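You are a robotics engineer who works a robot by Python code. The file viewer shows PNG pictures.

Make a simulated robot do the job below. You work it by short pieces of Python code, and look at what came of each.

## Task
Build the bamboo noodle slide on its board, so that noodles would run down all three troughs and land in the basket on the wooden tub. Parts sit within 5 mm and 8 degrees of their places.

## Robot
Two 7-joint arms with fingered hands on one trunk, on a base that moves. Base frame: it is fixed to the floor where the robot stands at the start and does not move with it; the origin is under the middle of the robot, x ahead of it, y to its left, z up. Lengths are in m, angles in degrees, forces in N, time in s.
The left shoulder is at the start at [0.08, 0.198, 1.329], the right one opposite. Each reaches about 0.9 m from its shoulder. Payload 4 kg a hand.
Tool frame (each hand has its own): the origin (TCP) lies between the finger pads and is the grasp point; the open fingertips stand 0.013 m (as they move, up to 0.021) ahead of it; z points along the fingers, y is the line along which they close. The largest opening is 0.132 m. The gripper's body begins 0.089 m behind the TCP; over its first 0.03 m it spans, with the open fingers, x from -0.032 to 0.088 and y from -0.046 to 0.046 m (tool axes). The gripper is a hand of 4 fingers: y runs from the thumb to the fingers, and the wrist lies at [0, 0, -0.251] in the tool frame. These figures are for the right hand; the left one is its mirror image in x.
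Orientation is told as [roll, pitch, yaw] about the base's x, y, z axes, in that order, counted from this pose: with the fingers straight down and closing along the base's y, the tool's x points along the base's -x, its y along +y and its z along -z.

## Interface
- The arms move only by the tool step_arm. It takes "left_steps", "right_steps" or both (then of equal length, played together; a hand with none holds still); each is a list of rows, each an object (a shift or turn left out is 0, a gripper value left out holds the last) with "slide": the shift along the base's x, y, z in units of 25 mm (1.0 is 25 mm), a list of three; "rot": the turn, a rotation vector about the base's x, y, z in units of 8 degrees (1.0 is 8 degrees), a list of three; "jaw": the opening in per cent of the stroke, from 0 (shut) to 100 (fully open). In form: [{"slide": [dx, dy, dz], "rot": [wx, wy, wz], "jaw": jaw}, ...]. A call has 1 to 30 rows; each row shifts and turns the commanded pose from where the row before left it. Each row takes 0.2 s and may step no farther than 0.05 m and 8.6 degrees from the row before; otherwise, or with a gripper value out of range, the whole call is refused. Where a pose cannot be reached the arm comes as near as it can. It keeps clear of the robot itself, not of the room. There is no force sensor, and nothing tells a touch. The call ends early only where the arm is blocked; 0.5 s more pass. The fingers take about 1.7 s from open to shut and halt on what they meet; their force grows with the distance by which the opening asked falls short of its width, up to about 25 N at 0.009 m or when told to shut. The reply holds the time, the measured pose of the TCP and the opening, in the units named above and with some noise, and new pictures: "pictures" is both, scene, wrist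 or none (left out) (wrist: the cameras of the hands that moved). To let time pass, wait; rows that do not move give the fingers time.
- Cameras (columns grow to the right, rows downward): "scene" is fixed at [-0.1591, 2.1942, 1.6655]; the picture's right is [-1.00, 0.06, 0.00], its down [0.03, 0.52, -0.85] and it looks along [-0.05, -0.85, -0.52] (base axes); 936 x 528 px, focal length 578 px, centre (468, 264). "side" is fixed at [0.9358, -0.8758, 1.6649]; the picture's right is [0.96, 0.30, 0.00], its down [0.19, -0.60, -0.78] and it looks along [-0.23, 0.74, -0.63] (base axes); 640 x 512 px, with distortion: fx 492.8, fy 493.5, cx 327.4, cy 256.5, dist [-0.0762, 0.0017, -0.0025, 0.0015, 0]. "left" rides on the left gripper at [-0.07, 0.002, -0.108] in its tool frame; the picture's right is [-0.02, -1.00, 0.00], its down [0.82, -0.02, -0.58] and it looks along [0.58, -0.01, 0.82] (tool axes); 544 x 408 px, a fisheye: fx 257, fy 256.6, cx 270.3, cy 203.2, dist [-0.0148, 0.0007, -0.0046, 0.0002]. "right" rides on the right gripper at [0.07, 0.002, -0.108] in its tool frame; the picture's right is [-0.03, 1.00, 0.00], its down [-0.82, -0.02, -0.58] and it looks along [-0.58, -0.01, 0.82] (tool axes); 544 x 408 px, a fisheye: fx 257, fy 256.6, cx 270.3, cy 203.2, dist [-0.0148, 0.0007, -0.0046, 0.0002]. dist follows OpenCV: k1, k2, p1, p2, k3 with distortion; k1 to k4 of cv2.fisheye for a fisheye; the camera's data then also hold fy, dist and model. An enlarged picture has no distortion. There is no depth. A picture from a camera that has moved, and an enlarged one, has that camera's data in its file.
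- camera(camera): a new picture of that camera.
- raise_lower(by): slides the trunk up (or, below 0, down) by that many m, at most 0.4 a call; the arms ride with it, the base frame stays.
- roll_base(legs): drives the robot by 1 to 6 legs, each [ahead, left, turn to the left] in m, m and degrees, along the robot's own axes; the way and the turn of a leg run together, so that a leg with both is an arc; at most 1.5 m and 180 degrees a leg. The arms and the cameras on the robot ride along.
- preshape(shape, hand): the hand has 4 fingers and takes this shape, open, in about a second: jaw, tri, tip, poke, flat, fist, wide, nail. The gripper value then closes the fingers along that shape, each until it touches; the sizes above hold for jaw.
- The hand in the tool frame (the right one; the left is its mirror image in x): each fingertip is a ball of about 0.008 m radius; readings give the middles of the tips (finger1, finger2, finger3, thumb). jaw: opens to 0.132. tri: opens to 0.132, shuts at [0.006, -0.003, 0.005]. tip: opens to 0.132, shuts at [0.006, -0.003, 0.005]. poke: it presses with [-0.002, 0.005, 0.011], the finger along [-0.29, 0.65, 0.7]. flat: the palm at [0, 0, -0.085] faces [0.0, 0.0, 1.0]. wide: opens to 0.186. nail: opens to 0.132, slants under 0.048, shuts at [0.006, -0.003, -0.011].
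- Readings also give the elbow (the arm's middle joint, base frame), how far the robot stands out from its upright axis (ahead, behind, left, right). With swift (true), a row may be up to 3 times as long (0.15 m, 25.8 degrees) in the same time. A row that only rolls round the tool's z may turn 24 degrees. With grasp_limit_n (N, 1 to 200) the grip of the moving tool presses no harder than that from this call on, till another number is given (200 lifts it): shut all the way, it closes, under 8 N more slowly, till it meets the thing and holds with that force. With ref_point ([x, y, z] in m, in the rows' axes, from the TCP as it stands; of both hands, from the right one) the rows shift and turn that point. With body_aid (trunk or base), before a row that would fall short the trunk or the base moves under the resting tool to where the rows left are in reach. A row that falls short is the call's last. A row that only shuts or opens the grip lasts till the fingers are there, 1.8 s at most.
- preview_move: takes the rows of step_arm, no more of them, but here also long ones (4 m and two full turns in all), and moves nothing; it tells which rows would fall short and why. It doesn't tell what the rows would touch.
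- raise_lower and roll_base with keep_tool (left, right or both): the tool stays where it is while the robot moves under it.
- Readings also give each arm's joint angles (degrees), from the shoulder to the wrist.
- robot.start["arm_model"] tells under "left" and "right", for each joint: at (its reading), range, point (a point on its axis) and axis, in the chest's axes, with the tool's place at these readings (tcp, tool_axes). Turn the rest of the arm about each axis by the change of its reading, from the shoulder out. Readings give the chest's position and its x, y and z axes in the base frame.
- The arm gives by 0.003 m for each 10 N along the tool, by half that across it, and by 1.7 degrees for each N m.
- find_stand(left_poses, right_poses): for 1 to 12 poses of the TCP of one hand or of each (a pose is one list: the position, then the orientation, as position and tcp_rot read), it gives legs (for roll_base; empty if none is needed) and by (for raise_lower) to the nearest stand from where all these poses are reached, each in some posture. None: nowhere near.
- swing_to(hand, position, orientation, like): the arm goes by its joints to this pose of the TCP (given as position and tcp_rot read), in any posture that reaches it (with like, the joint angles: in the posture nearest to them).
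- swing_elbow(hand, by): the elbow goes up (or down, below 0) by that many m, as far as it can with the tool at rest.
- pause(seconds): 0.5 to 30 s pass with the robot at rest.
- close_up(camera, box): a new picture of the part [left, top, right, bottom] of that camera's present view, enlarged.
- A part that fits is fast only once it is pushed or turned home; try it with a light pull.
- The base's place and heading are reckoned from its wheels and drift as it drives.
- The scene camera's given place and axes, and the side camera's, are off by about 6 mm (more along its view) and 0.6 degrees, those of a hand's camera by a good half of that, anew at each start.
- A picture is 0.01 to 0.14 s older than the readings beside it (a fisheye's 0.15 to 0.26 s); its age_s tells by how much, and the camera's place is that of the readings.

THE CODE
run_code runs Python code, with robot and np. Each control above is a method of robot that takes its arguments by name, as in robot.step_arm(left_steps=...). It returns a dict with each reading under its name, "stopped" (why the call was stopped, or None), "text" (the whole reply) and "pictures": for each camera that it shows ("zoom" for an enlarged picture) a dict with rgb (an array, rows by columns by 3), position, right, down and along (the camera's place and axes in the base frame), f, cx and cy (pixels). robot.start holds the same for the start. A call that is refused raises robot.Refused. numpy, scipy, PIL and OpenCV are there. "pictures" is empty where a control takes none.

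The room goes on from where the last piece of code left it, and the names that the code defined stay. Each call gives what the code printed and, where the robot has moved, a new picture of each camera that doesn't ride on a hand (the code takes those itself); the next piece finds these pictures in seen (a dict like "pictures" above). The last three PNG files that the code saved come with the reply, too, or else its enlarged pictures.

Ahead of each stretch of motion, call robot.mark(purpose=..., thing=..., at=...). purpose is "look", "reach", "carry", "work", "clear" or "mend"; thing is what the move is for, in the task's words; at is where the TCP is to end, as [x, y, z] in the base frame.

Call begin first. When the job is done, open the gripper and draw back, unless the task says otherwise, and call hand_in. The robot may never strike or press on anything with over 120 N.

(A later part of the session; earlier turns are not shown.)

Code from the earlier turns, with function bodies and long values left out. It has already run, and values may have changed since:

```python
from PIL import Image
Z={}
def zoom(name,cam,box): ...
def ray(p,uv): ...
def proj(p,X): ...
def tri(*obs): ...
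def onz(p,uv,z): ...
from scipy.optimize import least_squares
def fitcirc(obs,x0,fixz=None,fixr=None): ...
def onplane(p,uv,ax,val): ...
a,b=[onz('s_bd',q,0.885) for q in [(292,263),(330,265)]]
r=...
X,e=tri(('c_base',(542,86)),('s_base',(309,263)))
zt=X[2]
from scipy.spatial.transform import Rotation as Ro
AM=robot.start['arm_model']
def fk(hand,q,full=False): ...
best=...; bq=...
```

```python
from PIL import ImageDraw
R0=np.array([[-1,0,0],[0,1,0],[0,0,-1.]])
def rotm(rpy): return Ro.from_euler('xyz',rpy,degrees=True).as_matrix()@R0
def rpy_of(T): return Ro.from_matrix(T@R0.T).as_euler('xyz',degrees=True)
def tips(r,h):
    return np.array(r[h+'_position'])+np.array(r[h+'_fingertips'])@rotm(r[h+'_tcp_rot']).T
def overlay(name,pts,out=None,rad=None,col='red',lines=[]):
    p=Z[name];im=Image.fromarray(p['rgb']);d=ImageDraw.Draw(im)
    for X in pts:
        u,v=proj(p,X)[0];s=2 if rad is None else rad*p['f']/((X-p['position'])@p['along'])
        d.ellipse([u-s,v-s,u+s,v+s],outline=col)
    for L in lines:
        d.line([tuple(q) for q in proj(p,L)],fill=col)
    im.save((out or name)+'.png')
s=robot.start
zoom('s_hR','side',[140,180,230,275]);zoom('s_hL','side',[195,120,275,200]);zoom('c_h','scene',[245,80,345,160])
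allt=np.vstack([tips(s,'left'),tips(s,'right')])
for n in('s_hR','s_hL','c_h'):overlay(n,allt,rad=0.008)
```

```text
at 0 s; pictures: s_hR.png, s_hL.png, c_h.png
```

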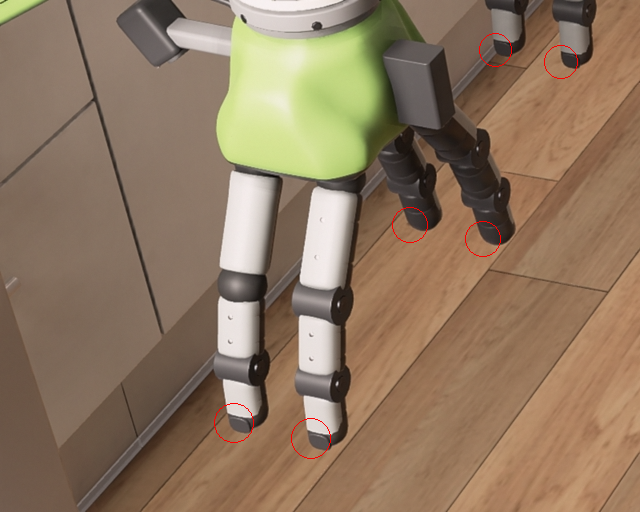

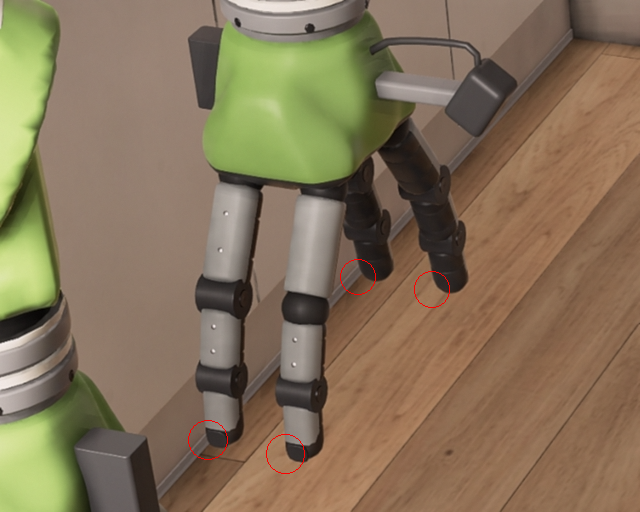

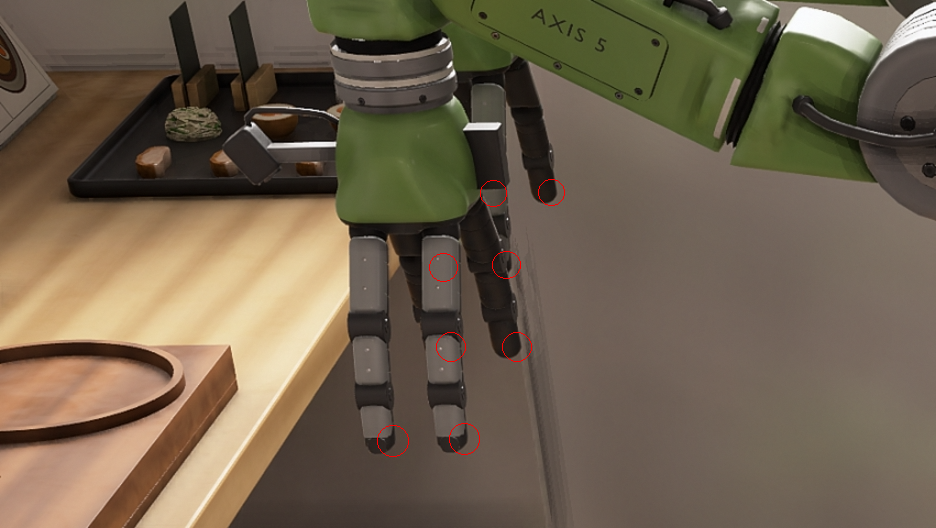

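```python
def ik(hand,P,T,chest,q0=None,n=12,seed=0):
    m=AM[hand];lo,hi=np.array(m['range']).T;rng=np.random.default_rng(seed);sols=[]
    def res(q):
        p,t=fk(hand,q);return np.r_[(p+chest-P)*100,Ro.from_matrix(t@T.T).as_rotvec()*20]
    for i in range(n):
        s=np.clip(q0,lo+.1,hi-.1) if (q0 is not None and i==0) else rng.uniform(lo,hi)
        r=least_squares(res,s,bounds=(lo,hi),max_nfev=60)
        sols.append((r.cost,r.x))
        if r.cost<1e-4:break
    sols.sort(key=lambda a:a[0]);return sols[0]
def wrist_ok(hand,P,T,chest):
    # planar analysis: returns the range of forearm pitch for which wrist and bend are feasible
    W=np.array(P)-0.2514*T[:,2]-chest;sh=np.array([0.0789,0.1975*(1 if hand=='left' else -1),0]);d=W-sh;rr=np.hypot(d[0],d[1]);e=np.array([d[0],d[1],0])/rr
    D=GD-np.hypot(rr,d[2]);ok=np.abs(D)<0.002
    if not ok.any():return None
    ang=np.arctan2(rr,-d[2]);q2=np.degrees(ang-GA[ok]);fa=np.radians(q2+GQ3[ok]+GQ4[ok])
    f=np.outer(np.sin(fa),e)+np.outer(-np.cos(fa),[0,0,1]);bend=np.degrees(np.arccos(f@T[:,2]))
    g=(q2>-66)&(q2<124)
    if not g.any():return None
    return round(float(bend[g].min()),1),round(float(np.hypot(rr,d[2])),3)
GQ3,GQ4=[a.ravel() for a in np.meshgrid(np.arange(-26,95.1,1),np.arange(2,147.1,1))]
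def r2(a,v):a=np.radians(a);return np.stack([v[0]*np.cos(a)-v[1]*np.sin(a),v[0]*np.sin(a)+v[1]*np.cos(a)],1)
Wp=np.array([0,-0.1679])+r2(GQ3,(0.0363,-0.168))+r2(GQ3+GQ4,(-0.0356,-0.3051))
GD=np.linalg.norm(Wp,axis=1);GA=np.arctan2(Wp[:,0],-Wp[:,1])
Rx=lambda a:Ro.from_euler('x',a,degrees=True).as_matrix()
Ry=lambda a:Ro.from_euler('y',a,degrees=True).as_matrix()
Rz=lambda a:Ro.from_euler('z',a,degrees=True).as_matrix()
for bx,by in ((0.28,-0.03),(0.28,-0.08)):
  print('base',bx,by)
  for name,h,P,T,cz in [('p1','left',[0.83,0.263,1.075],R0,1.43),('p1up','left',[0.83,0.263,1.14],R0,1.43),('h1up','left',[0.657,0.44,1.13],R0,1.43),('p2','left',[0.908,0.262,1.015],R0,1.43),('h2up','left',[0.657,0.239,1.07],R0,1.43),
    ('p3','left',[0.987,0.261,0.955],R0,1.27),('h3up','left',[0.657,0.039,1.0],R0,1.43),('h3up','left',[0.657,0.039,1.0],R0,1.33),
    ('tC','left',[0.984,0.067,0.925],Rx(-9)@R0,1.27),('tB','left',[0.906,0.067,0.925],Rx(9)@R0,1.40),('tA','left',[0.828,0.067,0.925],Rx(-9)@R0,1.43),
    ('T3up','left',[0.657,0.039,1.05],Rx(9)@R0,1.43),('T2up','left',[0.657,0.239,1.11],Rx(9)@R0,1.43),('T1up','left',[0.657,0.44,1.17],Rx(9)@R0,1.43),
    ('T3up','right',[0.657,0.039,1.05],Rx(9)@R0,1.43),('T2up','right',[0.657,0.239,1.11],Rx(9)@R0,1.43),('T1up','right',[0.657,0.44,1.17],Rx(9)@R0,1.43),('tB','right',[0.906,0.067,0.925],Rx(9)@R0,1.33),('tA','right',[0.828,0.067,0.925],Rx(-9)@R0,1.33),
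    ('tub','right',[0.904,-0.329,0.885],R0,1.40),('ring','right',[0.656,-0.105,0.95],R0,1.43),('bask','right',[0.909,-0.151,0.88],R0,1.40)]:
    print(' ',name,h,cz,wrist_ok(h,P,T,np.array([bx,by,cz])))
```

```text
base 0.28 -0.03
  p1 left 1.43 (98.4, 0.492)
  p1up left 1.43 (106.5, 0.482)
  h1up left 1.43 (118.5, 0.407)
  p2 left 1.43 (88.3, 0.581)
  h2up left 1.43 (114.2, 0.325)
  p3 left 1.27 (80.3, 0.638)
  h3up left 1.43 (100.8, 0.371)
  h3up left 1.33 (119.4, 0.334)
  tC left 1.27 (75.8, 0.635)
  tB left 1.4 (81.6, 0.608)
  tA left 1.43 (78.7, 0.538)
  T3up left 1.43 (113.1, 0.367)
  T2up left 1.43 (120.1, 0.308)
  T1up left 1.43 (121.1, 0.379)
  T3up right 1.43 (101.5, 0.397)
  T2up right 1.43 (93.8, 0.526)
  T1up right 1.43 None
  tB right 1.33 (80.2, 0.624)
  tA right 1.33 (92.9, 0.597)
  tub right 1.4 (75.0, 0.614)
  ring right 1.43 (91.3, 0.394)
  bask right 1.4 (73.9, 0.617)
base 0.28 -0.08
  p1 left 1.43 (98.2, 0.504)
  p1up left 1.43 (105.9, 0.495)
  h1up left 1.43 (113.8, 0.442)
  p2 left 1.43 (87.5, 0.591)
  h2up left 1.43 (113.8, 0.34)
  p3 left 1.27 (86.9, 0.647)
  h3up left 1.43 (101.0, 0.356)
  h3up left 1.33 (119.9, 0.318)
  tC left 1.27 (75.5, 0.633)
  tB left 1.4 (81.8, 0.599)
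  tA left 1.43 (79.6, 0.535)
  T3up left 1.43 (112.7, 0.347)
  T2up left 1.43 (118.4, 0.317)
  T1up left 1.43 (116.7, 0.411)
  T3up right 1.43 (98.1, 0.428)
  T2up right 1.43 (91.2, 0.567)
  T1up right 1.43 None
  tB right 1.33 (72.5, 0.646)
  tA right 1.33 (89.2, 0.626)
  tub right 1.4 (75.6, 0.608)
  ring right 1.43 (90.7, 0.413)
  bask right 1.4 (72.7, 0.625)
at 0 s; pictures: none, as the robot has not moved
```

```python
print('sign',tri(('s_tub',(561,438)),('c_b',(500,0))) , onz('c_b',(621,111),0.857))
robot.mark(purpose='reach',thing='wooden tub',at=[0.658,-0.179,1.085])
r=robot.raise_lower(by=0.098);print(r['stopped'],r['chest position'])
r=robot.roll_base(legs=[[0.284,-0.068,0]]);print(r['text']);last=r
```

```text
sign (array([ 1.0063, -0.4468,  1.0129]), [0.04326334162782175, 0.043263341627821854]) [ 0.8884 -0.5138  0.857 ]
None [0.0007, -0.0002, 1.4244]
time_s: 8.1
left_position: [0.6085, 0.1239, 1.0847]
left_tcp_rot: [-0.1, 0.0, -0.1]
left_finger_gap: 0.1316
left_shape: jaw
left_fingertips: [[-0.0181, 0.0739, 0.0052], [0.0184, 0.074, 0.0049], [0.018, -0.0742, 0.0051], [-0.0184, -0.075, 0.0049]]
left_joint angles: [-2.2, -63.1, 96.3, 84.4, 107.9, 161.7, -160.0]
left_elbow: [0.3192, 0.1377, 1.2271]
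right_position: [0.6405, -0.1722, 1.0843]
right_tcp_rot: [0.0, 0.2, -0.1]
right_finger_gap: 0.1318
right_shape: jaw
right_fingertips: [[0.0182, 0.0736, 0.0049], [-0.0182, 0.074, 0.0053], [-0.0174, -0.074, 0.0049], [0.0183, -0.0741, 0.0053]]
right_joint angles: [-16.8, -49.4, 95.8, 71.6, 106.0, 163.7, 32.8]
right_elbow: [0.3661, -0.2564, 1.224]
trunk travel left (down, up): [-0.834, 0.006]
robot x, y, heading: [0.2689, -0.0615, -0.2]
stands out: [0.435, 0.275, 0.275, 0.303]
chest position: [0.2697, -0.0638, 1.4254]
chest axes: [[1.0, 0.0003, -0.0008], [-0.0003, 1.0, -0.0001], [0.0008, 0.0001, 1.0]]
stopped in leg 1: the robot was blocked (the scanner: something stands in the base's way); the commanded pose is now the measured one
at 8 s; pictures: scene, side
```

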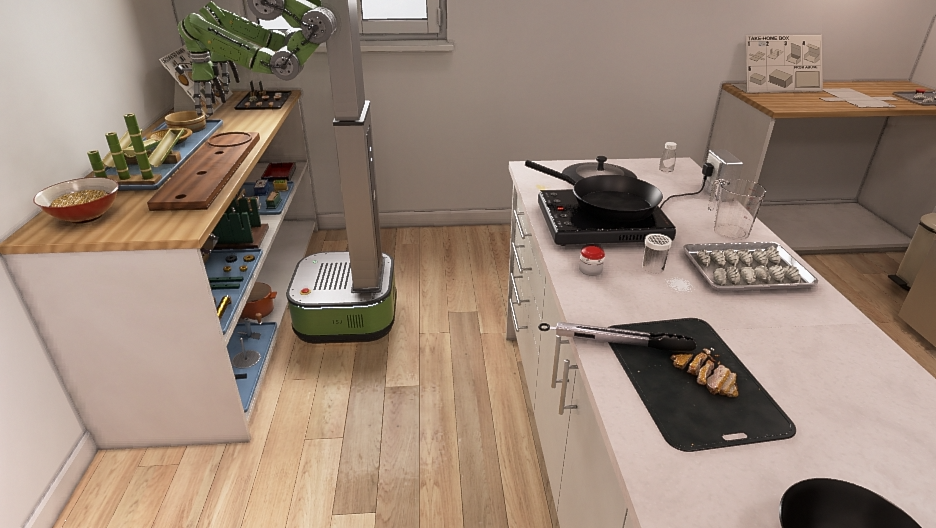

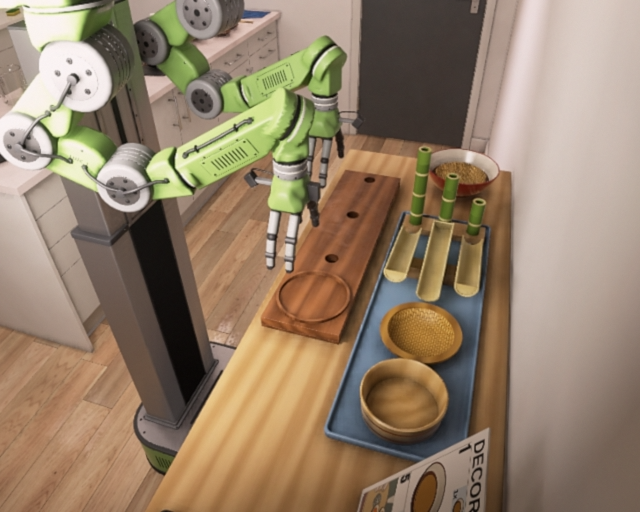

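```python
zoom('s_hR','side',[250,195,340,280]);zoom('s_hL','side',[290,125,370,205]);zoom('c_h','scene',[165,65,265,130])
allt=np.vstack([tips(last,'left'),tips(last,'right')])
for n in('s_hR','s_hL','c_h'):overlay(n,allt+[0.007,0,0],rad=0.008)
```

```text
at 8 s; pictures: s_hR.png, s_hL.png, c_h.png
```

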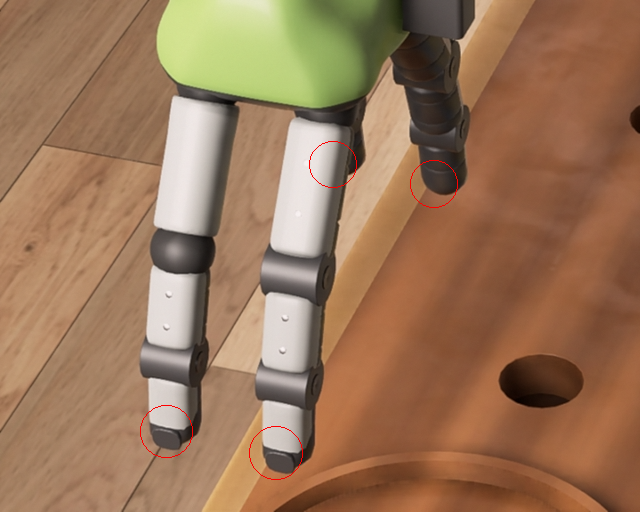

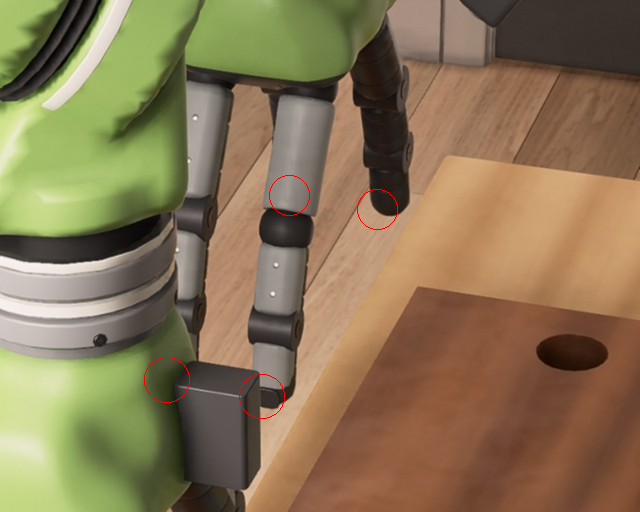

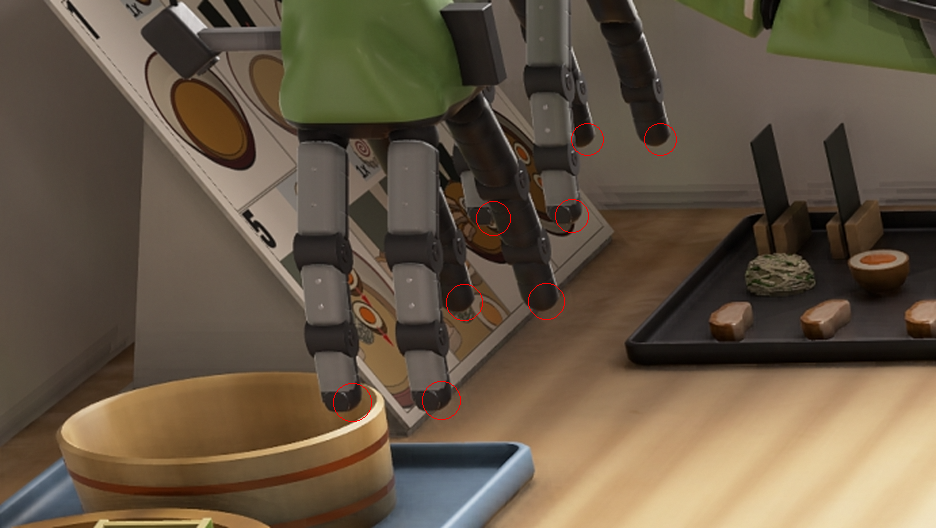

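```python
def handpic(c,name):
    r=robot.camera(camera=c); p=r['pictures'][c]; p['r']={k:v for k,v in r.items() if k!='pictures'}; Z[name]=p; Image.fromarray(p['rgb']).resize((1088,816),Image.LANCZOS).save(name+'.png'); return r
r=handpic('left','left1');r=handpic('right','right1');print(r['text'])
zoom('s_sign','side',[340,400,520,512])
```

```text
taken
at 8 s; pictures: left1.png, right1.png, s_sign.png
```

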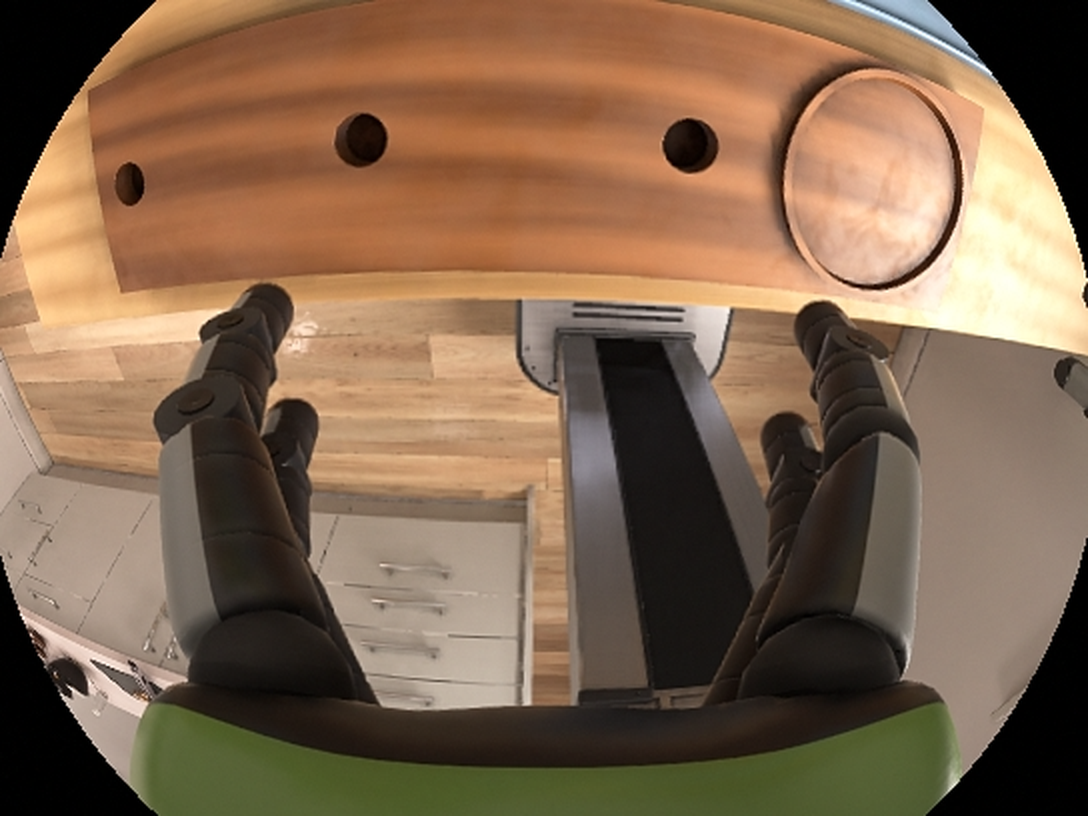

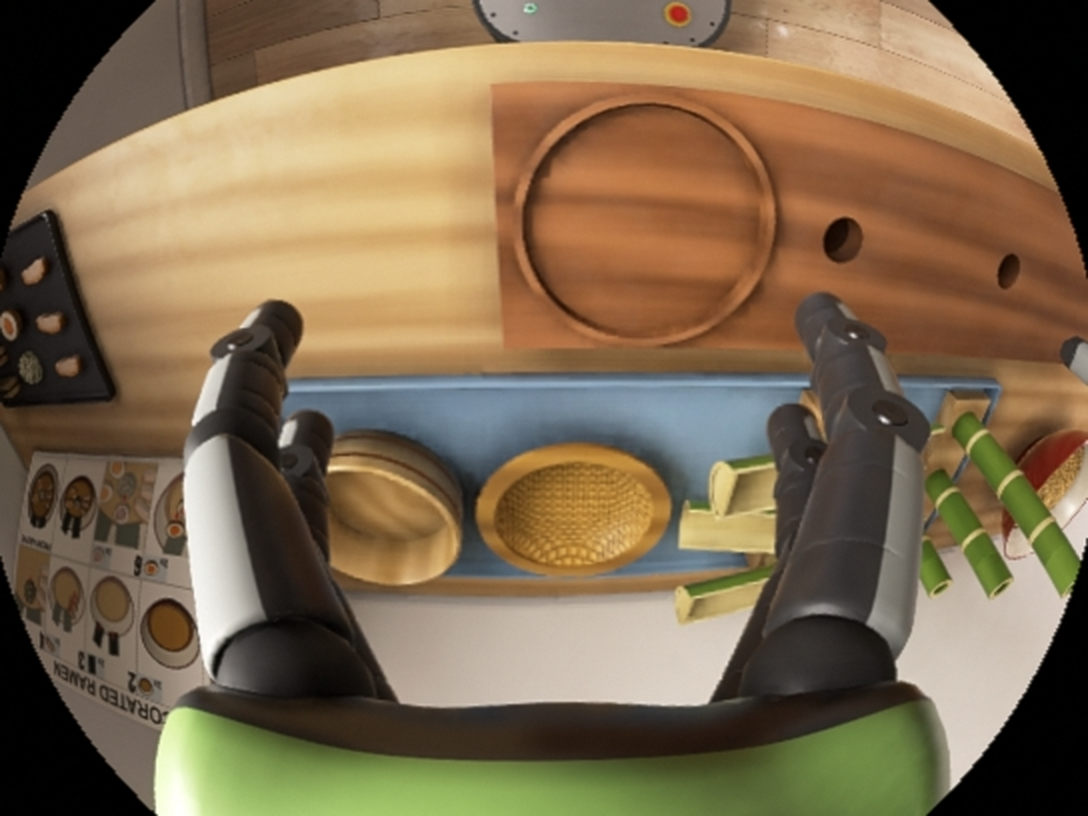

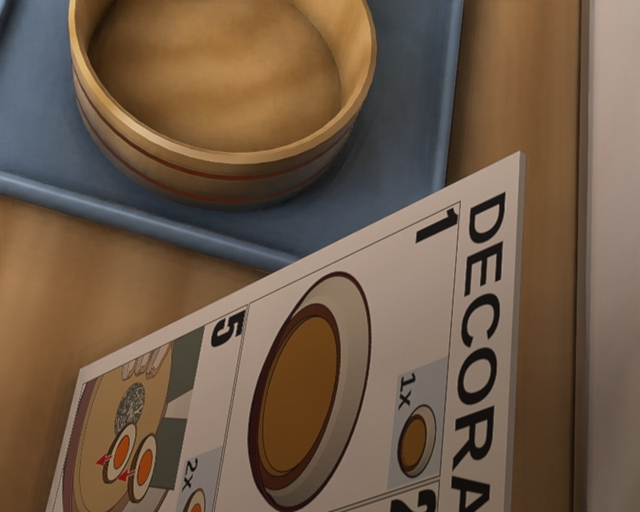

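```python
from scipy.ndimage import map_coordinates, gaussian_filter
def snap(cam,box,name=None):
    r=robot.close_up(camera=cam,box=[int(round(b)) for b in box]);p=r['pictures']['zoom'];p['cam']=cam
    if name:Z[name]=p
    return p
def full(cam):
    return robot.camera(camera=cam)['pictures'][cam]
def circ(C,rad,n=72,a0=0,a1=360):
    t=np.radians(np.linspace(a0,a1,n,endpoint=(a1-a0)<360));return np.array(C)+rad*np.stack([np.cos(t),np.sin(t),0*t],1)
def edgefit(p,C,rad,win=0.004,sign=1,free_r=True,iters=3,chan=None):
    g=p['rgb'].astype(float);g=g.sum(2) if chan is None else g@np.array(chan,float);g=gaussian_filter(g,0.8)
    C=np.array(C,float)
    for it in range(iters):
        t=np.linspace(0,2*np.pi,72,endpoint=False);e=np.stack([np.cos(t),np.sin(t),0*t],1);s=np.linspace(-win,win,81);pts=[];w=[]
        for ei in e:
            X=C+np.outer(rad+s,ei);uv=proj(p,X);v=map_coordinates(g,[uv[:,1]-0.5,uv[:,0]-0.5],order=1,mode='nearest');d=np.gradient(v)*sign;i=np.argmax(d);pts.append(X[i]);w.append(d[i])
        pts=np.array(pts)
        f=least_squares(lambda x:(np.hypot(pts[:,0]-x[0],pts[:,1]-x[1])-(x[2] if free_r else rad))*1000,[C[0],C[1],rad],loss='cauchy',f_scale=0.3)
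        C[:2]=f.x[:2];rad=f.x[2] if free_r else rad;win=max(win*0.6,0.0015)
    return C,rad,float(np.median(np.abs(f.fun)))
def boxaround(p,X,half):
    u,v=proj(p,X)[0];H,W=p['rgb'].shape[:2];hx=half*W/H
    u=min(max(u,hx),W-hx);v=min(max(v,half),H-half)
    return [u-hx,v-half,u+hx,v+half]
H={'h1':[0.664,0.4399,0.8855],'h2':[0.6642,0.2389,0.8855],'h3':[0.6636,0.0392,0.8852]}
OBS=[]
for cam,base,off in (('side',Z['side0'],0),('scene',Z['scene0'],0),('left',Z['left1'],-0.009),('right',Z['right1'],-0.009)):
    for k,C in H.items():
        if cam=='right' and k=='h1':continue
        C=np.array(C)+[off,0,0]
        p=snap(cam,boxaround(base,C,40),cam+k)
        c,rad,e=edgefit(p,C,0.0176,win=0.008 if off else 0.004,iters=5);print(cam,k,c,round(rad,4),round(e,2))
        OBS.append((k,cam,p,proj(p,c)[0],0.5))
for n in ('lefth1','lefth3','righth3'):Image.fromarray(Z[n]['rgb']).save(n+'.png')
```

```text
side h1 [0.6652 0.4402 0.8855] 0.0175 0.15
side h2 [0.6647 0.2388 0.8855] 0.0176 0.13
side h3 [0.664  0.0381 0.8852] 0.0175 0.1
scene h1 [0.6632 0.4399 0.8855] 0.0175 0.19
scene h2 [0.6625 0.2403 0.8855] 0.0175 0.25
scene h3 [0.6624 0.04   0.8852] 0.0175 0.31
left h1 [0.6539 0.4293 0.8855] 0.0172 0.21
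left h2 [0.6527 0.2328 0.8855] 0.0173 0.08
left h3 [0.6514 0.0352 0.8852] 0.0175 0.08
right h2 [0.6534 0.2343 0.8855] 0.0172 0.32
right h3 [0.6522 0.037  0.8852] 0.0172 0.11
at 8 s; pictures: lefth1.png, lefth3.png, righth3.png
```

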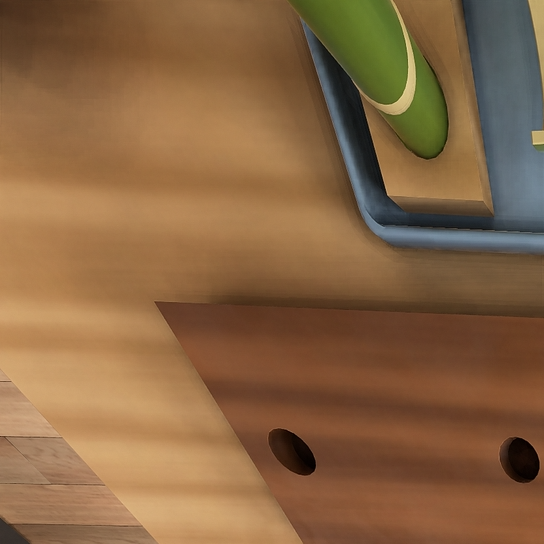

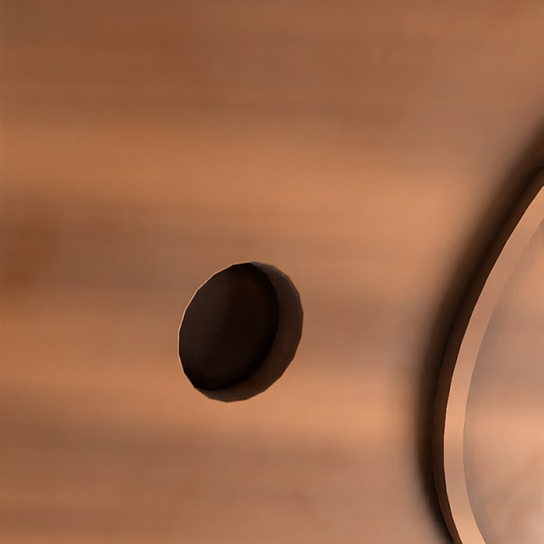

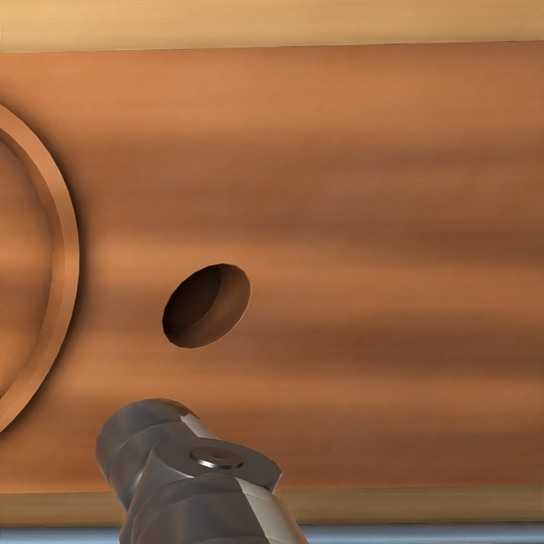

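```python
CAMS=['side','scene','left','right']
COR={c:np.zeros(6) for c in CAMS}
def camof(p):
    if 'cam' in p:return p['cam']
    if p.get('model')=='radial':return 'side'
    if np.linalg.norm(np.array(p['position'])-[0.9358,-0.8758,1.6649])<1e-3:return 'side'
    if np.linalg.norm(np.array(p['position'])-[-0.1591,2.1942,1.6655])<1e-3:return 'scene'
    raise Exception('cam?')
for n,c in (('left1','left'),('right1','right'),('left0','left'),('right0','right')):Z[n]['cam']=c
def cor(p,c6=None):
    if isinstance(p,str):p=Z[p]
    if p.get('done'):return p
    c6=COR[camof(p)] if c6 is None else c6
    A=np.stack([p['right'],p['down'],p['along']],1);q=dict(p);q['position']=np.array(p['position'])+A@c6[:3]
    B=A@Ro.from_rotvec(c6[3:]).as_matrix();q['right'],q['down'],q['along']=B.T;q['done']=True;return q
def addobs(k,name,uv,sig=0.7):
    p=Z[name] if isinstance(name,str) else name;OBS.append((k,camof(p),p,np.array(uv,float),sig))
# sig is in mm at the point
OBS=[(k,c,p,uv,0.3 if c!='scene' else 0.5) for k,c,p,uv,s in OBS]
for k,v in P.items() if isinstance(P,dict) else []:pass
PP={'bd_ny_nx':[('s_bd',(121,423)),('c_b',(830,172)),('right1',(491/2,85/2))],
'bd_py_nx':[('s_bd',(349,27)),('c_b',(611,451)),('left1',(121/2,293/2))],
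'bd_py_px':[('s_bd',(496,48)),('c_b',(375,458)),('lefth1',(155,301))],
'bd_ny_px':[('s_bd',(331,472)),('left1',(984/2,109/2)),('right1',(504/2,347/2))],
'p1':[('s_po',(190,70)),('c_po',(492,41))],
'p2':[('s_po',(319,193)),('c_po',(384,151)),('right1',(1001/2,586/2))],
'p3':[('s_po',(443,312)),('c_po',(279,257)),('right1',(938/2,587/2))],
'tA_hi_nx':[('s_tr',(45,330)),('c_tr',(736,97))],
'tA_hi_px':[('s_tr',(160,354)),('c_tr',(614,97))],
'tA_lo_nx':[('s_tr',(142,101)),('c_tr',(540,374))],
'tB_hi_px':[('s_tr',(402,94)),('c_tr',(198,281))],
'tB_lo_px':[('s_tr',(325,470)),('c_tr',(474,177))],
'tC_hi_nx':[('s_tr',(404,403)),('c_tr',(371,101))],
'tC_lo_px':[('s_tr',(549,174)),('c_tr',(21,382))]}
for k,v in PP.items():
    for n,uv in v:addobs(k,n,uv,1.3 if n[-1]=='1' and n!='lefth1' else 0.8)
KN={}
def addtips(name,uvs,pts,sig=1.0):
    p=Z[name];pr=proj(cor(p),pts+(np.array([0.009,0,0]) if camof(p) in('side','scene') and not COR['side'].any() else 0))
    for uv in uvs:
        i=np.argmin(np.linalg.norm(pr-uv,axis=1));k='K%d'%len(KN);KN[k]=pts[i];addobs(k,name,uv,sig)
addtips('s_hR',[(173,425),(288,448),(443,173)],tips(last,'right'))
addtips('s_hL',[(389,196),(273,388)],tips(last,'left'))
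addtips('c_h',[(341,395),(431,394),(543,294),(459,296),(565,210),(654,131),(580,131)],allt)
addtips('left1',np.array([(268,308),(292,422),(820,325),(786,436)])/2,tips(last,'left'),0.8)
addtips('right1',np.array([(278,324),(309,433),(821,317),(792,427)])/2,tips(last,'right'),0.8)
W={}
def bundle(verbose=True):
    keys=sorted({o[0] for o in OBS if o[0] not in KN})
    pre=[]
    for k,c,p,uv,s in OBS:
        o,d=ray(p,uv);A=np.stack([p['right'],p['down'],p['along']],1);pre.append((k,CAMS.index(c),o,A,np.linalg.solve(A,d),s))
    for k in keys:
        if k not in W:W[k]=tri(*[(cor(o[2]),o[3]) for o in OBS if o[0]==k])[0]
    x0=np.r_[np.concatenate([COR[c] for c in CAMS]),np.concatenate([W[k] for k in keys])];idx={k:24+3*i for i,k in enumerate(keys)}
    sg=np.array([[.006,.006,.009]+[.0105]*3]*2+[[.003,.003,.004]+[.006]*3]*2).ravel()
    def res(x):
        out=[];Rs=[Ro.from_rotvec(x[6*i+3:6*i+6]).as_matrix() for i in range(4)]
        for k,ci,o,A,dc,s in pre:
            X=KN[k] if k in KN else x[idx[k]:idx[k]+3];d=A@Rs[ci]@dc;v=X-(o+A@x[6*ci:6*ci+3]);out.append((v-d*(v@d)/(d@d))*1000/s)
        out=np.concatenate(out)
        ex=[(np.linalg.norm(x[idx[a]:idx[a]+3]-x[idx[b]:idx[b]+3])-L)/0.0003 for a,b,L in (('h1','h2',.2),('h2','h3',.2))]
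        ex+=[(x[idx[a]+2]-x[idx['h2']+2])/0.0003 for a in ('h1','h3','bd_ny_nx','bd_py_nx','bd_py_px','bd_ny_px')]
        return np.r_[out,ex,x[:24]/sg]
    f=least_squares(res,x0,loss='soft_l1',x_scale=0.001)
    for i,c in enumerate(CAMS):COR[c]=f.x[6*i:6*i+6]
    for k in keys:W[k]=f.x[idx[k]:idx[k]+3]
    if verbose:
        for c in CAMS:print(c,COR[c][:3]*1000,np.degrees(COR[c][3:]))
        for k in keys:print(k,W[k])
        e=np.linalg.norm(f.fun[:3*len(pre)].reshape(-1,3),axis=1)
        print([(o[0],o[1],round(a*o[4],1)) for o,a in zip(OBS,e) if a>1.3])
bundle()
```

```text
side [-3.1335 -0.2173  5.4615] [-0.1055 -0.4054  0.3131]
scene [ 1.5118 -0.9241  9.9029] [ 0.1142  0.1987 -0.3168]
left [-0.3314  0.0237  0.8843] [ 0.2518 -0.0436 -0.3484]
right [-3.958  -0.0993 -1.5624] [-0.1781  0.0092 -0.2931]
bd_ny_nx [ 0.5629 -0.2024  0.8811]
bd_ny_px [ 0.741  -0.2032  0.8811]
bd_py_nx [0.5644 0.4746 0.8812]
bd_py_px [0.7425 0.4754 0.8811]
h1 [0.6529 0.4357 0.881 ]
h2 [0.6527 0.2358 0.8811]
h3 [0.6524 0.0358 0.8812]
p1 [0.8268 0.261  1.0956]
p2 [0.9041 0.2607 1.0333]
p3 [0.9819 0.2585 0.9714]
tA_hi_nx [ 0.7985 -0.0472  0.9484]
tA_hi_px [ 0.8502 -0.0484  0.9486]
tA_lo_nx [0.8011 0.1884 0.911 ]
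tB_hi_px [0.9285 0.1779 0.9482]
tB_lo_px [ 0.926  -0.0593  0.91  ]
tC_hi_nx [ 0.9541 -0.049   0.9479]
tC_lo_px [1.0053 0.1854 0.91  ]
[('bd_py_nx', 'side', np.float64(1.3)), ('p3', 'right', np.float64(2.1)), ('K7', 'scene', np.float64(1.5)), ('K15', 'left', np.float64(1.1))]
at 8 s; pictures: none, as the robot has not moved
```

```python
def rimpts(p,C,rad,win,sign,chan,n=72):
    g=gaussian_filter(p['rgb'].astype(float)@np.array(chan,float),0.8);t=np.linspace(0,2*np.pi,n,endpoint=False);s=np.linspace(-win,win,81);out=[]
    for a in t:
        X=np.array(C)+np.outer(rad+s,[np.cos(a),np.sin(a),0]);uv=proj(p,X);v=map_coordinates(g,[uv[:,1]-0.5,uv[:,0]-0.5],order=1,mode='nearest');out.append(uv[np.argmax(np.gradient(v)*sign)])
    return np.array(out)
pr=snap('right',[150,190,350,310],'r_tb');pl=snap('left',[380,20,500,160],'l_ring');pr2=snap('right',[245,35,400,185],'r_ring')
print('tub',fitcirc([(cor('s_tub'),[(151,320),(431,345),(290,214),(292,449),(190,245),(400,272),(180,392),(400,412)]),(cor('c_tub'),[(264,166),(620,128),(450,97),(430,195),(350,195),(550,172),(540,97)])],[0.9,-0.3,0.92,0.07]))
print('basket',fitcirc([(cor('s_tub'),[(214,120),(472,150),(340,38),(345,230),(250,62),(440,80),(440,212)]),(cor('c_tub'),[(101,335),(509,285),(380,243),(440,330),(200,268)])],[0.9,-0.15,0.9,0.07]))
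def show(name,lines,out=None,pts=[],rad=None):
    Z['_t']=cor(name);overlay('_t',pts,out or name,rad=rad,lines=lines,col='cyan')
show('r_tb',[circ([0.900,-0.328,0.913],0.0797,a1=359),circ([0.905,-0.152,0.893],0.085,a1=359)])
show('r_ring',[circ([0.652,-0.107,0.888],0.085,a1=359),circ([0.652,-0.107,0.888],0.079,a1=359)])
show('s_tub',[circ([0.900,-0.328,0.913],0.0797,a1=359),circ([0.905,-0.152,0.893],0.085,a1=359),circ([0.900,-0.328,0.856],0.075,a1=359)])
```

```text
tub (array([ 0.9002, -0.3293,  0.9132,  0.0794]), array([-0.9,  0.2, -0.7, -0.2,  2.6,  2.3, -0.5,  2.9, -2.5,  0.5, -3.1, -2.3, -0.9, -0.4, -1.4]))
basket (array([ 0.9052, -0.153 ,  0.8933,  0.0857]), array([-0.2,  2.6, -1.2,  1.1,  2. , -0.1, -1.5, -1.1, -0.8, -0.4,  0.4, -0. ]))
at 8 s; pictures: r_tb.png, r_ring.png, s_tub.png
```

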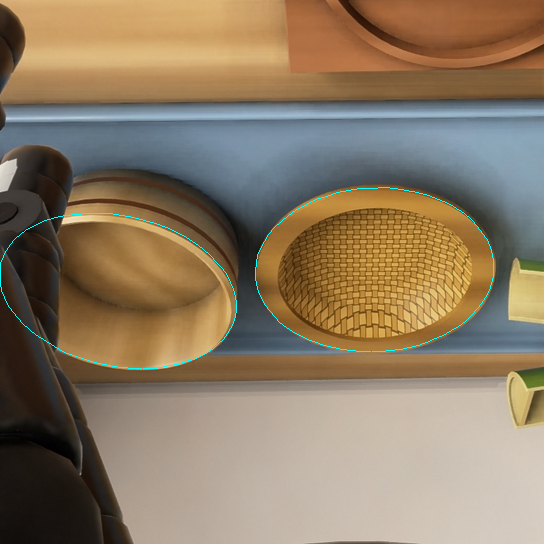

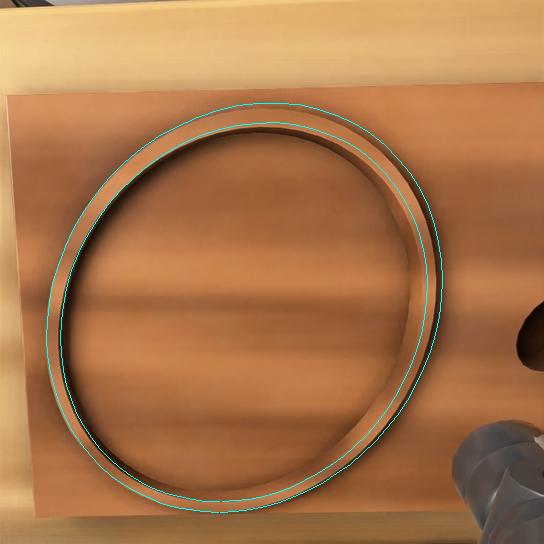

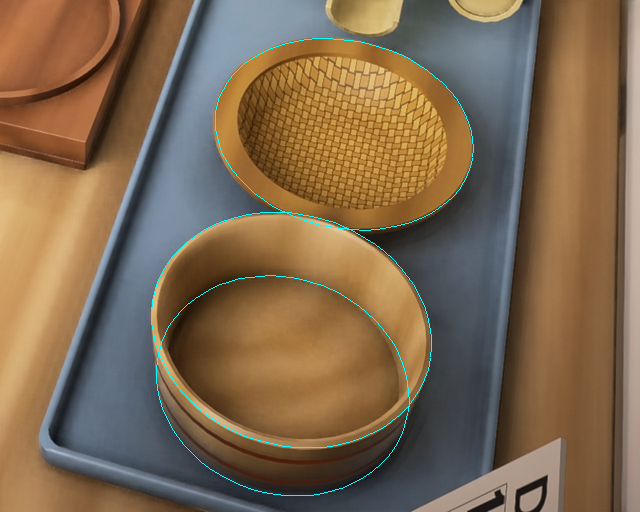

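```python
Image.fromarray(Z['r_ring']['rgb']).resize((1088,1088),Image.LANCZOS).save('a.png');Image.fromarray(Z['l_ring']['rgb']).resize((1088,1088),Image.LANCZOS).save('b.png')
zoom('c_tub2','scene',[158,104,214,136])
```

```text
at 8 s; pictures: a.png, b.png, c_tub2.png
```

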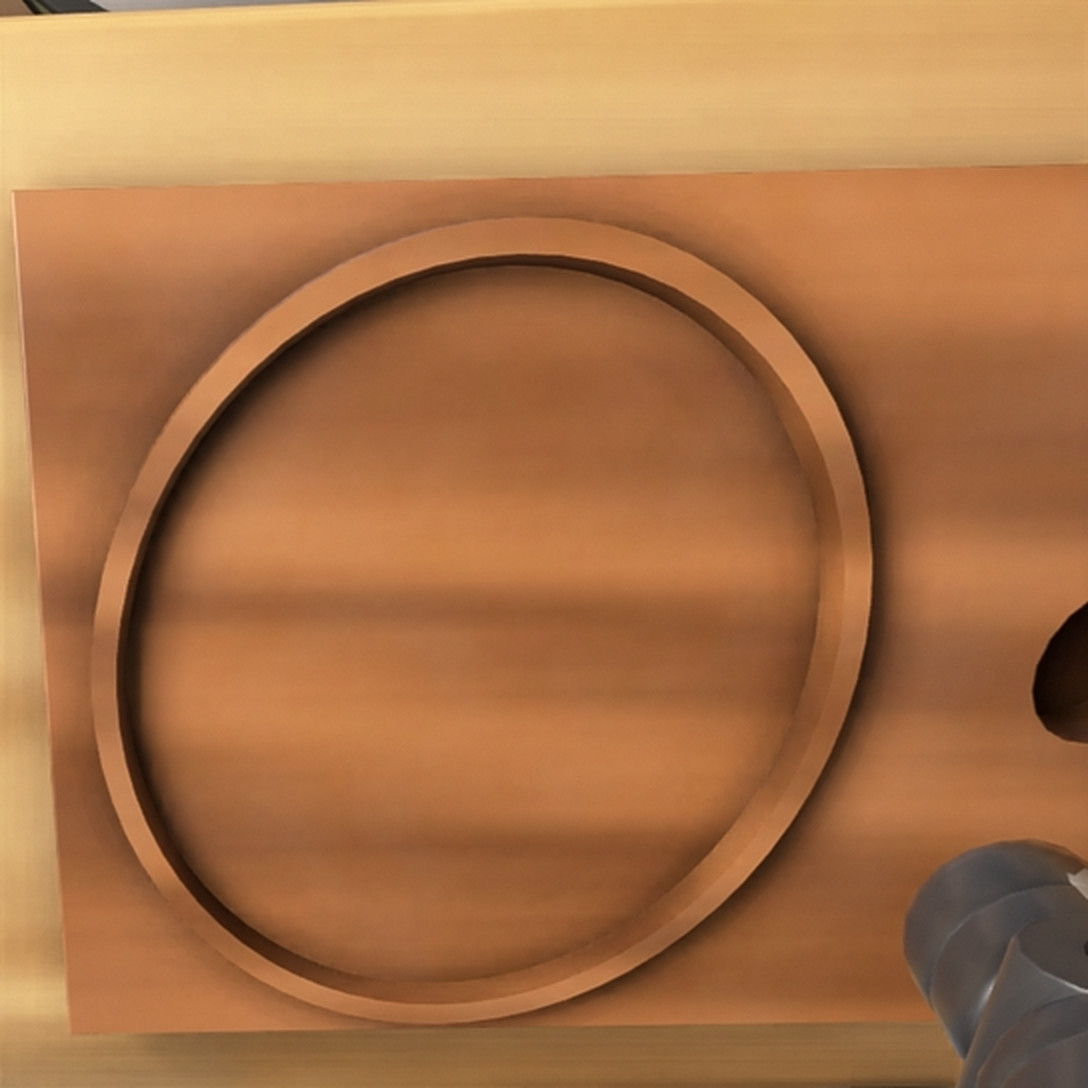

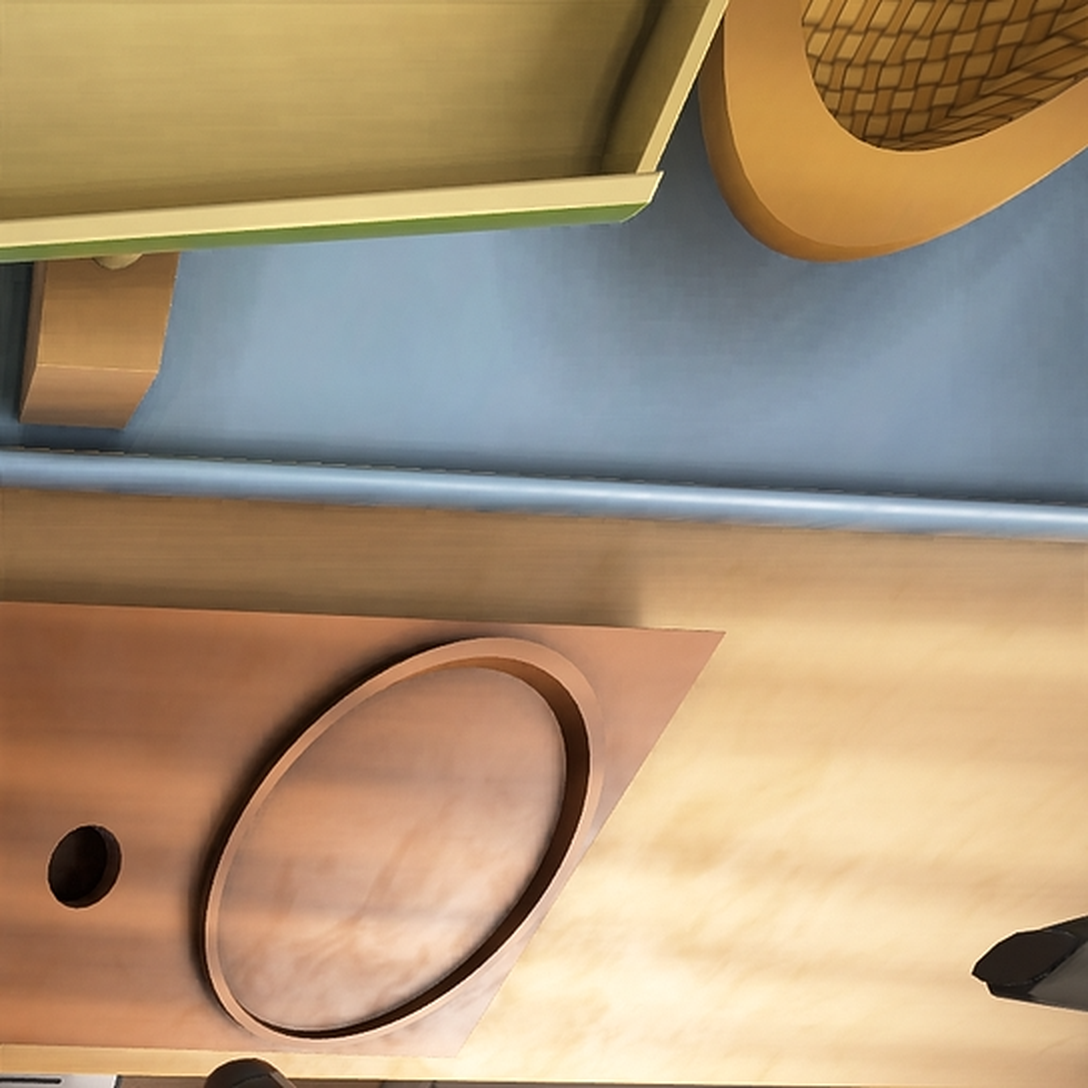

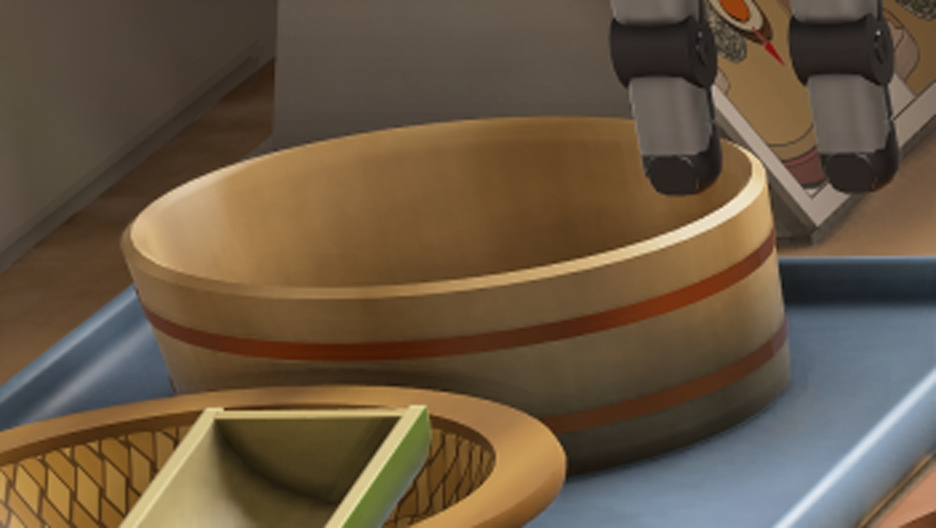

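```python
h2=lambda L:[tuple(np.array(q)/2) for q in L]
print('ring in',fitcirc([(cor('r_ring'),h2([(117,665),(530,254),(845,570),(430,1003),(730,330),(190,888)])),(cor('l_ring'),h2([(217,925),(480,656),(589,770),(320,1038)]))],[0.652,-0.107,0.888,0.078]))
print('ring out',fitcirc([(cor('r_ring'),h2([(92,665),(540,217),(872,570),(430,1024)])),(cor('l_ring'),h2([(205,925),(490,637),(603,760)]))],[0.652,-0.107,0.888,0.084]))
print('tub foot',fitcirc([(cor('c_tub2'),[(790,372),(700,437),(590,469),(760,408)]),(cor('s_tub'),[(290,488),(200,447),(390,450)])],[0.9,-0.329,0.856,0.074],fixz=0.856))
from scipy.spatial.transform import Slerp
CMD={h:[np.array(last[h+'_position']),rotm(last[h+'_tcp_rot'])] for h in('left','right')}
JAW={'left':100,'right':100}
def sync(r,hs=('left','right')):
    for h in hs:CMD[h]=[np.array(r[h+'_position']),rotm(r[h+'_tcp_rot'])]
def path(start,wps,v=0.04,w=7.5,blend=0.04,vend=None,n=None,acc=0.012):
    # wps: list of (pos, T or None, jaw or None). returns list of (pos,T,jaw)
    P_=[start[0]];T_=[start[1]];J=[start[2]]
    for q in wps:
        q=list(q)+[None]*(3-len(q));P_.append(np.array(q[0],float));T_.append(T_[-1] if q[1] is None else q[1]);J.append(J[-1] if q[2] is None else q[2])
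    m=len(P_)-1;rv=[Ro.from_matrix(T_[i+1]@T_[i].T).as_rotvec() for i in range(m)]
    L=[max(np.linalg.norm(P_[i+1]-P_[i]),np.degrees(np.linalg.norm(rv[i]))*v/w,1e-5) for i in range(m)];S=np.r_[0,np.cumsum(L)]
    def frac(s):
        f=np.clip((s-S[:-1])/np.array(L),0,1)
        for i in range(1,m):
            b=min(blend,L[i-1]/2,L[i]/2)
            if abs(s-S[i])<b:
                u=(s-S[i]+b)/(2*b);f[i-1]=1-b/L[i-1]*(1-u)**2;f[i]=b/L[i]*u*u
        return f
    ss=np.linspace(0,S[-1],600);ve=0.006 if vend is None else vend
    vel=np.minimum(v,np.minimum(np.sqrt(0.008**2+2*acc*ss),np.sqrt(ve**2+2*acc*0.6*(S[-1]-ss))));tt=np.r_[0,np.cumsum(np.diff(ss)/vel[1:])]
    N=n or max(1,int(np.ceil(tt[-1])));out=[]
    for s in np.interp(np.linspace(0,tt[-1],N+1)[1:],tt,ss):
        f=frac(s);p=P_[0]+sum(f[i]*(P_[i+1]-P_[i]) for i in range(m));T=T_[0]
        for i in range(m):T=Ro.from_rotvec(rv[i]*f[i]).as_matrix()@T
        out.append((p,T,J[0]+sum(f[i]*(J[i+1]-J[i]) for i in range(m))))
    return out
def rows(h,pl,start=None):
    p,T=CMD[h] if start is None else start;out=[]
    for q,U,j in pl:
        out.append({'slide':[float(a) for a in (q-p)/0.025],'rot':[float(a) for a in np.degrees(Ro.from_matrix(U@T.T).as_rotvec())/8],'jaw':float(np.clip(j,0,100))});p,T=q,U
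    return out
def plan(h,wps,**k):return path((CMD[h][0],CMD[h][1],JAW[h]),wps,**k)
def preview(h,wps,**k):
    pl=plan(h,wps,**k);
    if len(pl)>30:pl=plan(h,wps,**dict(k,n=30))
    r=robot.preview_move(**{h+'_steps':rows(h,pl)});print(len(pl),r['text']);return r
def brief(r,h):
    print('t',r['time_s'],h,r[h+'_position'],r[h+'_tcp_rot'],'gap',r[h+'_finger_gap'],'q',r[h+'_joint angles'],'chest',r['chest position'][2],'elbow',r[h+'_elbow'],'stopped',r['stopped']);print('   cmd',CMD[h][0],rpy_of(CMD[h][1]).round(1))
def run(pls,**kw):
    global last
    N=max(len(p) for p in pls.values())
    for h in pls:pls[h]=pls[h]+[pls[h][-1]]*(N-len(pls[h]))
    for i in range(0,N,30):
        r=robot.step_arm(**{h+'_steps':rows(h,pl[i:i+30]) for h,pl in pls.items()},**kw);last=r
        for h,pl in pls.items():q=pl[i:i+30][-1];CMD[h]=[q[0],q[1]];JAW[h]=q[2]
        if r['stopped']:
            print(r['text'].split('\n')[-1]);break
    for h in pls:brief(r,h)
    return r
def go(h,wps,kw={},**k):return run({h:plan(h,wps,**k)},**kw)
def grip(h,j,**kw):return run({h:[(CMD[h][0],CMD[h][1],j)]},**kw)
for yaw in (90,-90):
    T=Rz(yaw)@R0
    preview('right',[([0.900,-0.329,0.99],T),([0.900,-0.329,0.90],T),([0.900,-0.329,0.95],T),([0.652,-0.108,0.96],T),([0.652,-0.108,0.92],T),([0.652,-0.108,0.99],T),([0.905,-0.153,0.97],T),([0.905,-0.153,0.89],T)])
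```

```text
ring in (array([ 0.6525, -0.1087,  0.8889,  0.078 ]), array([-0.5, -0.6, -1. ,  0.2,  1.4,  0.9, -0. , -0.3, -0.2, -0.2]))
ring out (array([ 0.6525, -0.1085,  0.8886,  0.0838]), array([-0.1, -0.1,  0. , -0.6,  0.2,  0.3,  0.5]))
tub foot (array([ 0.8996, -0.3357,  0.856 ,  0.0679]), array([-9.6,  5.5,  3.3,  3.7,  8.2,  9.4, -6.6]))
30 every row is in reach
right fingertips at the last pose, as now bent (base frame): [[0.83, -0.171, 0.886], [0.83, -0.135, 0.886], [0.978, -0.135, 0.886], [0.978, -0.171, 0.886]]
30 every row is in reach
right fingertips at the last pose, as now bent (base frame): [[0.978, -0.135, 0.886], [0.978, -0.171, 0.886], [0.83, -0.171, 0.886], [0.83, -0.135, 0.886]]
at 8 s; pictures: scene, side
```

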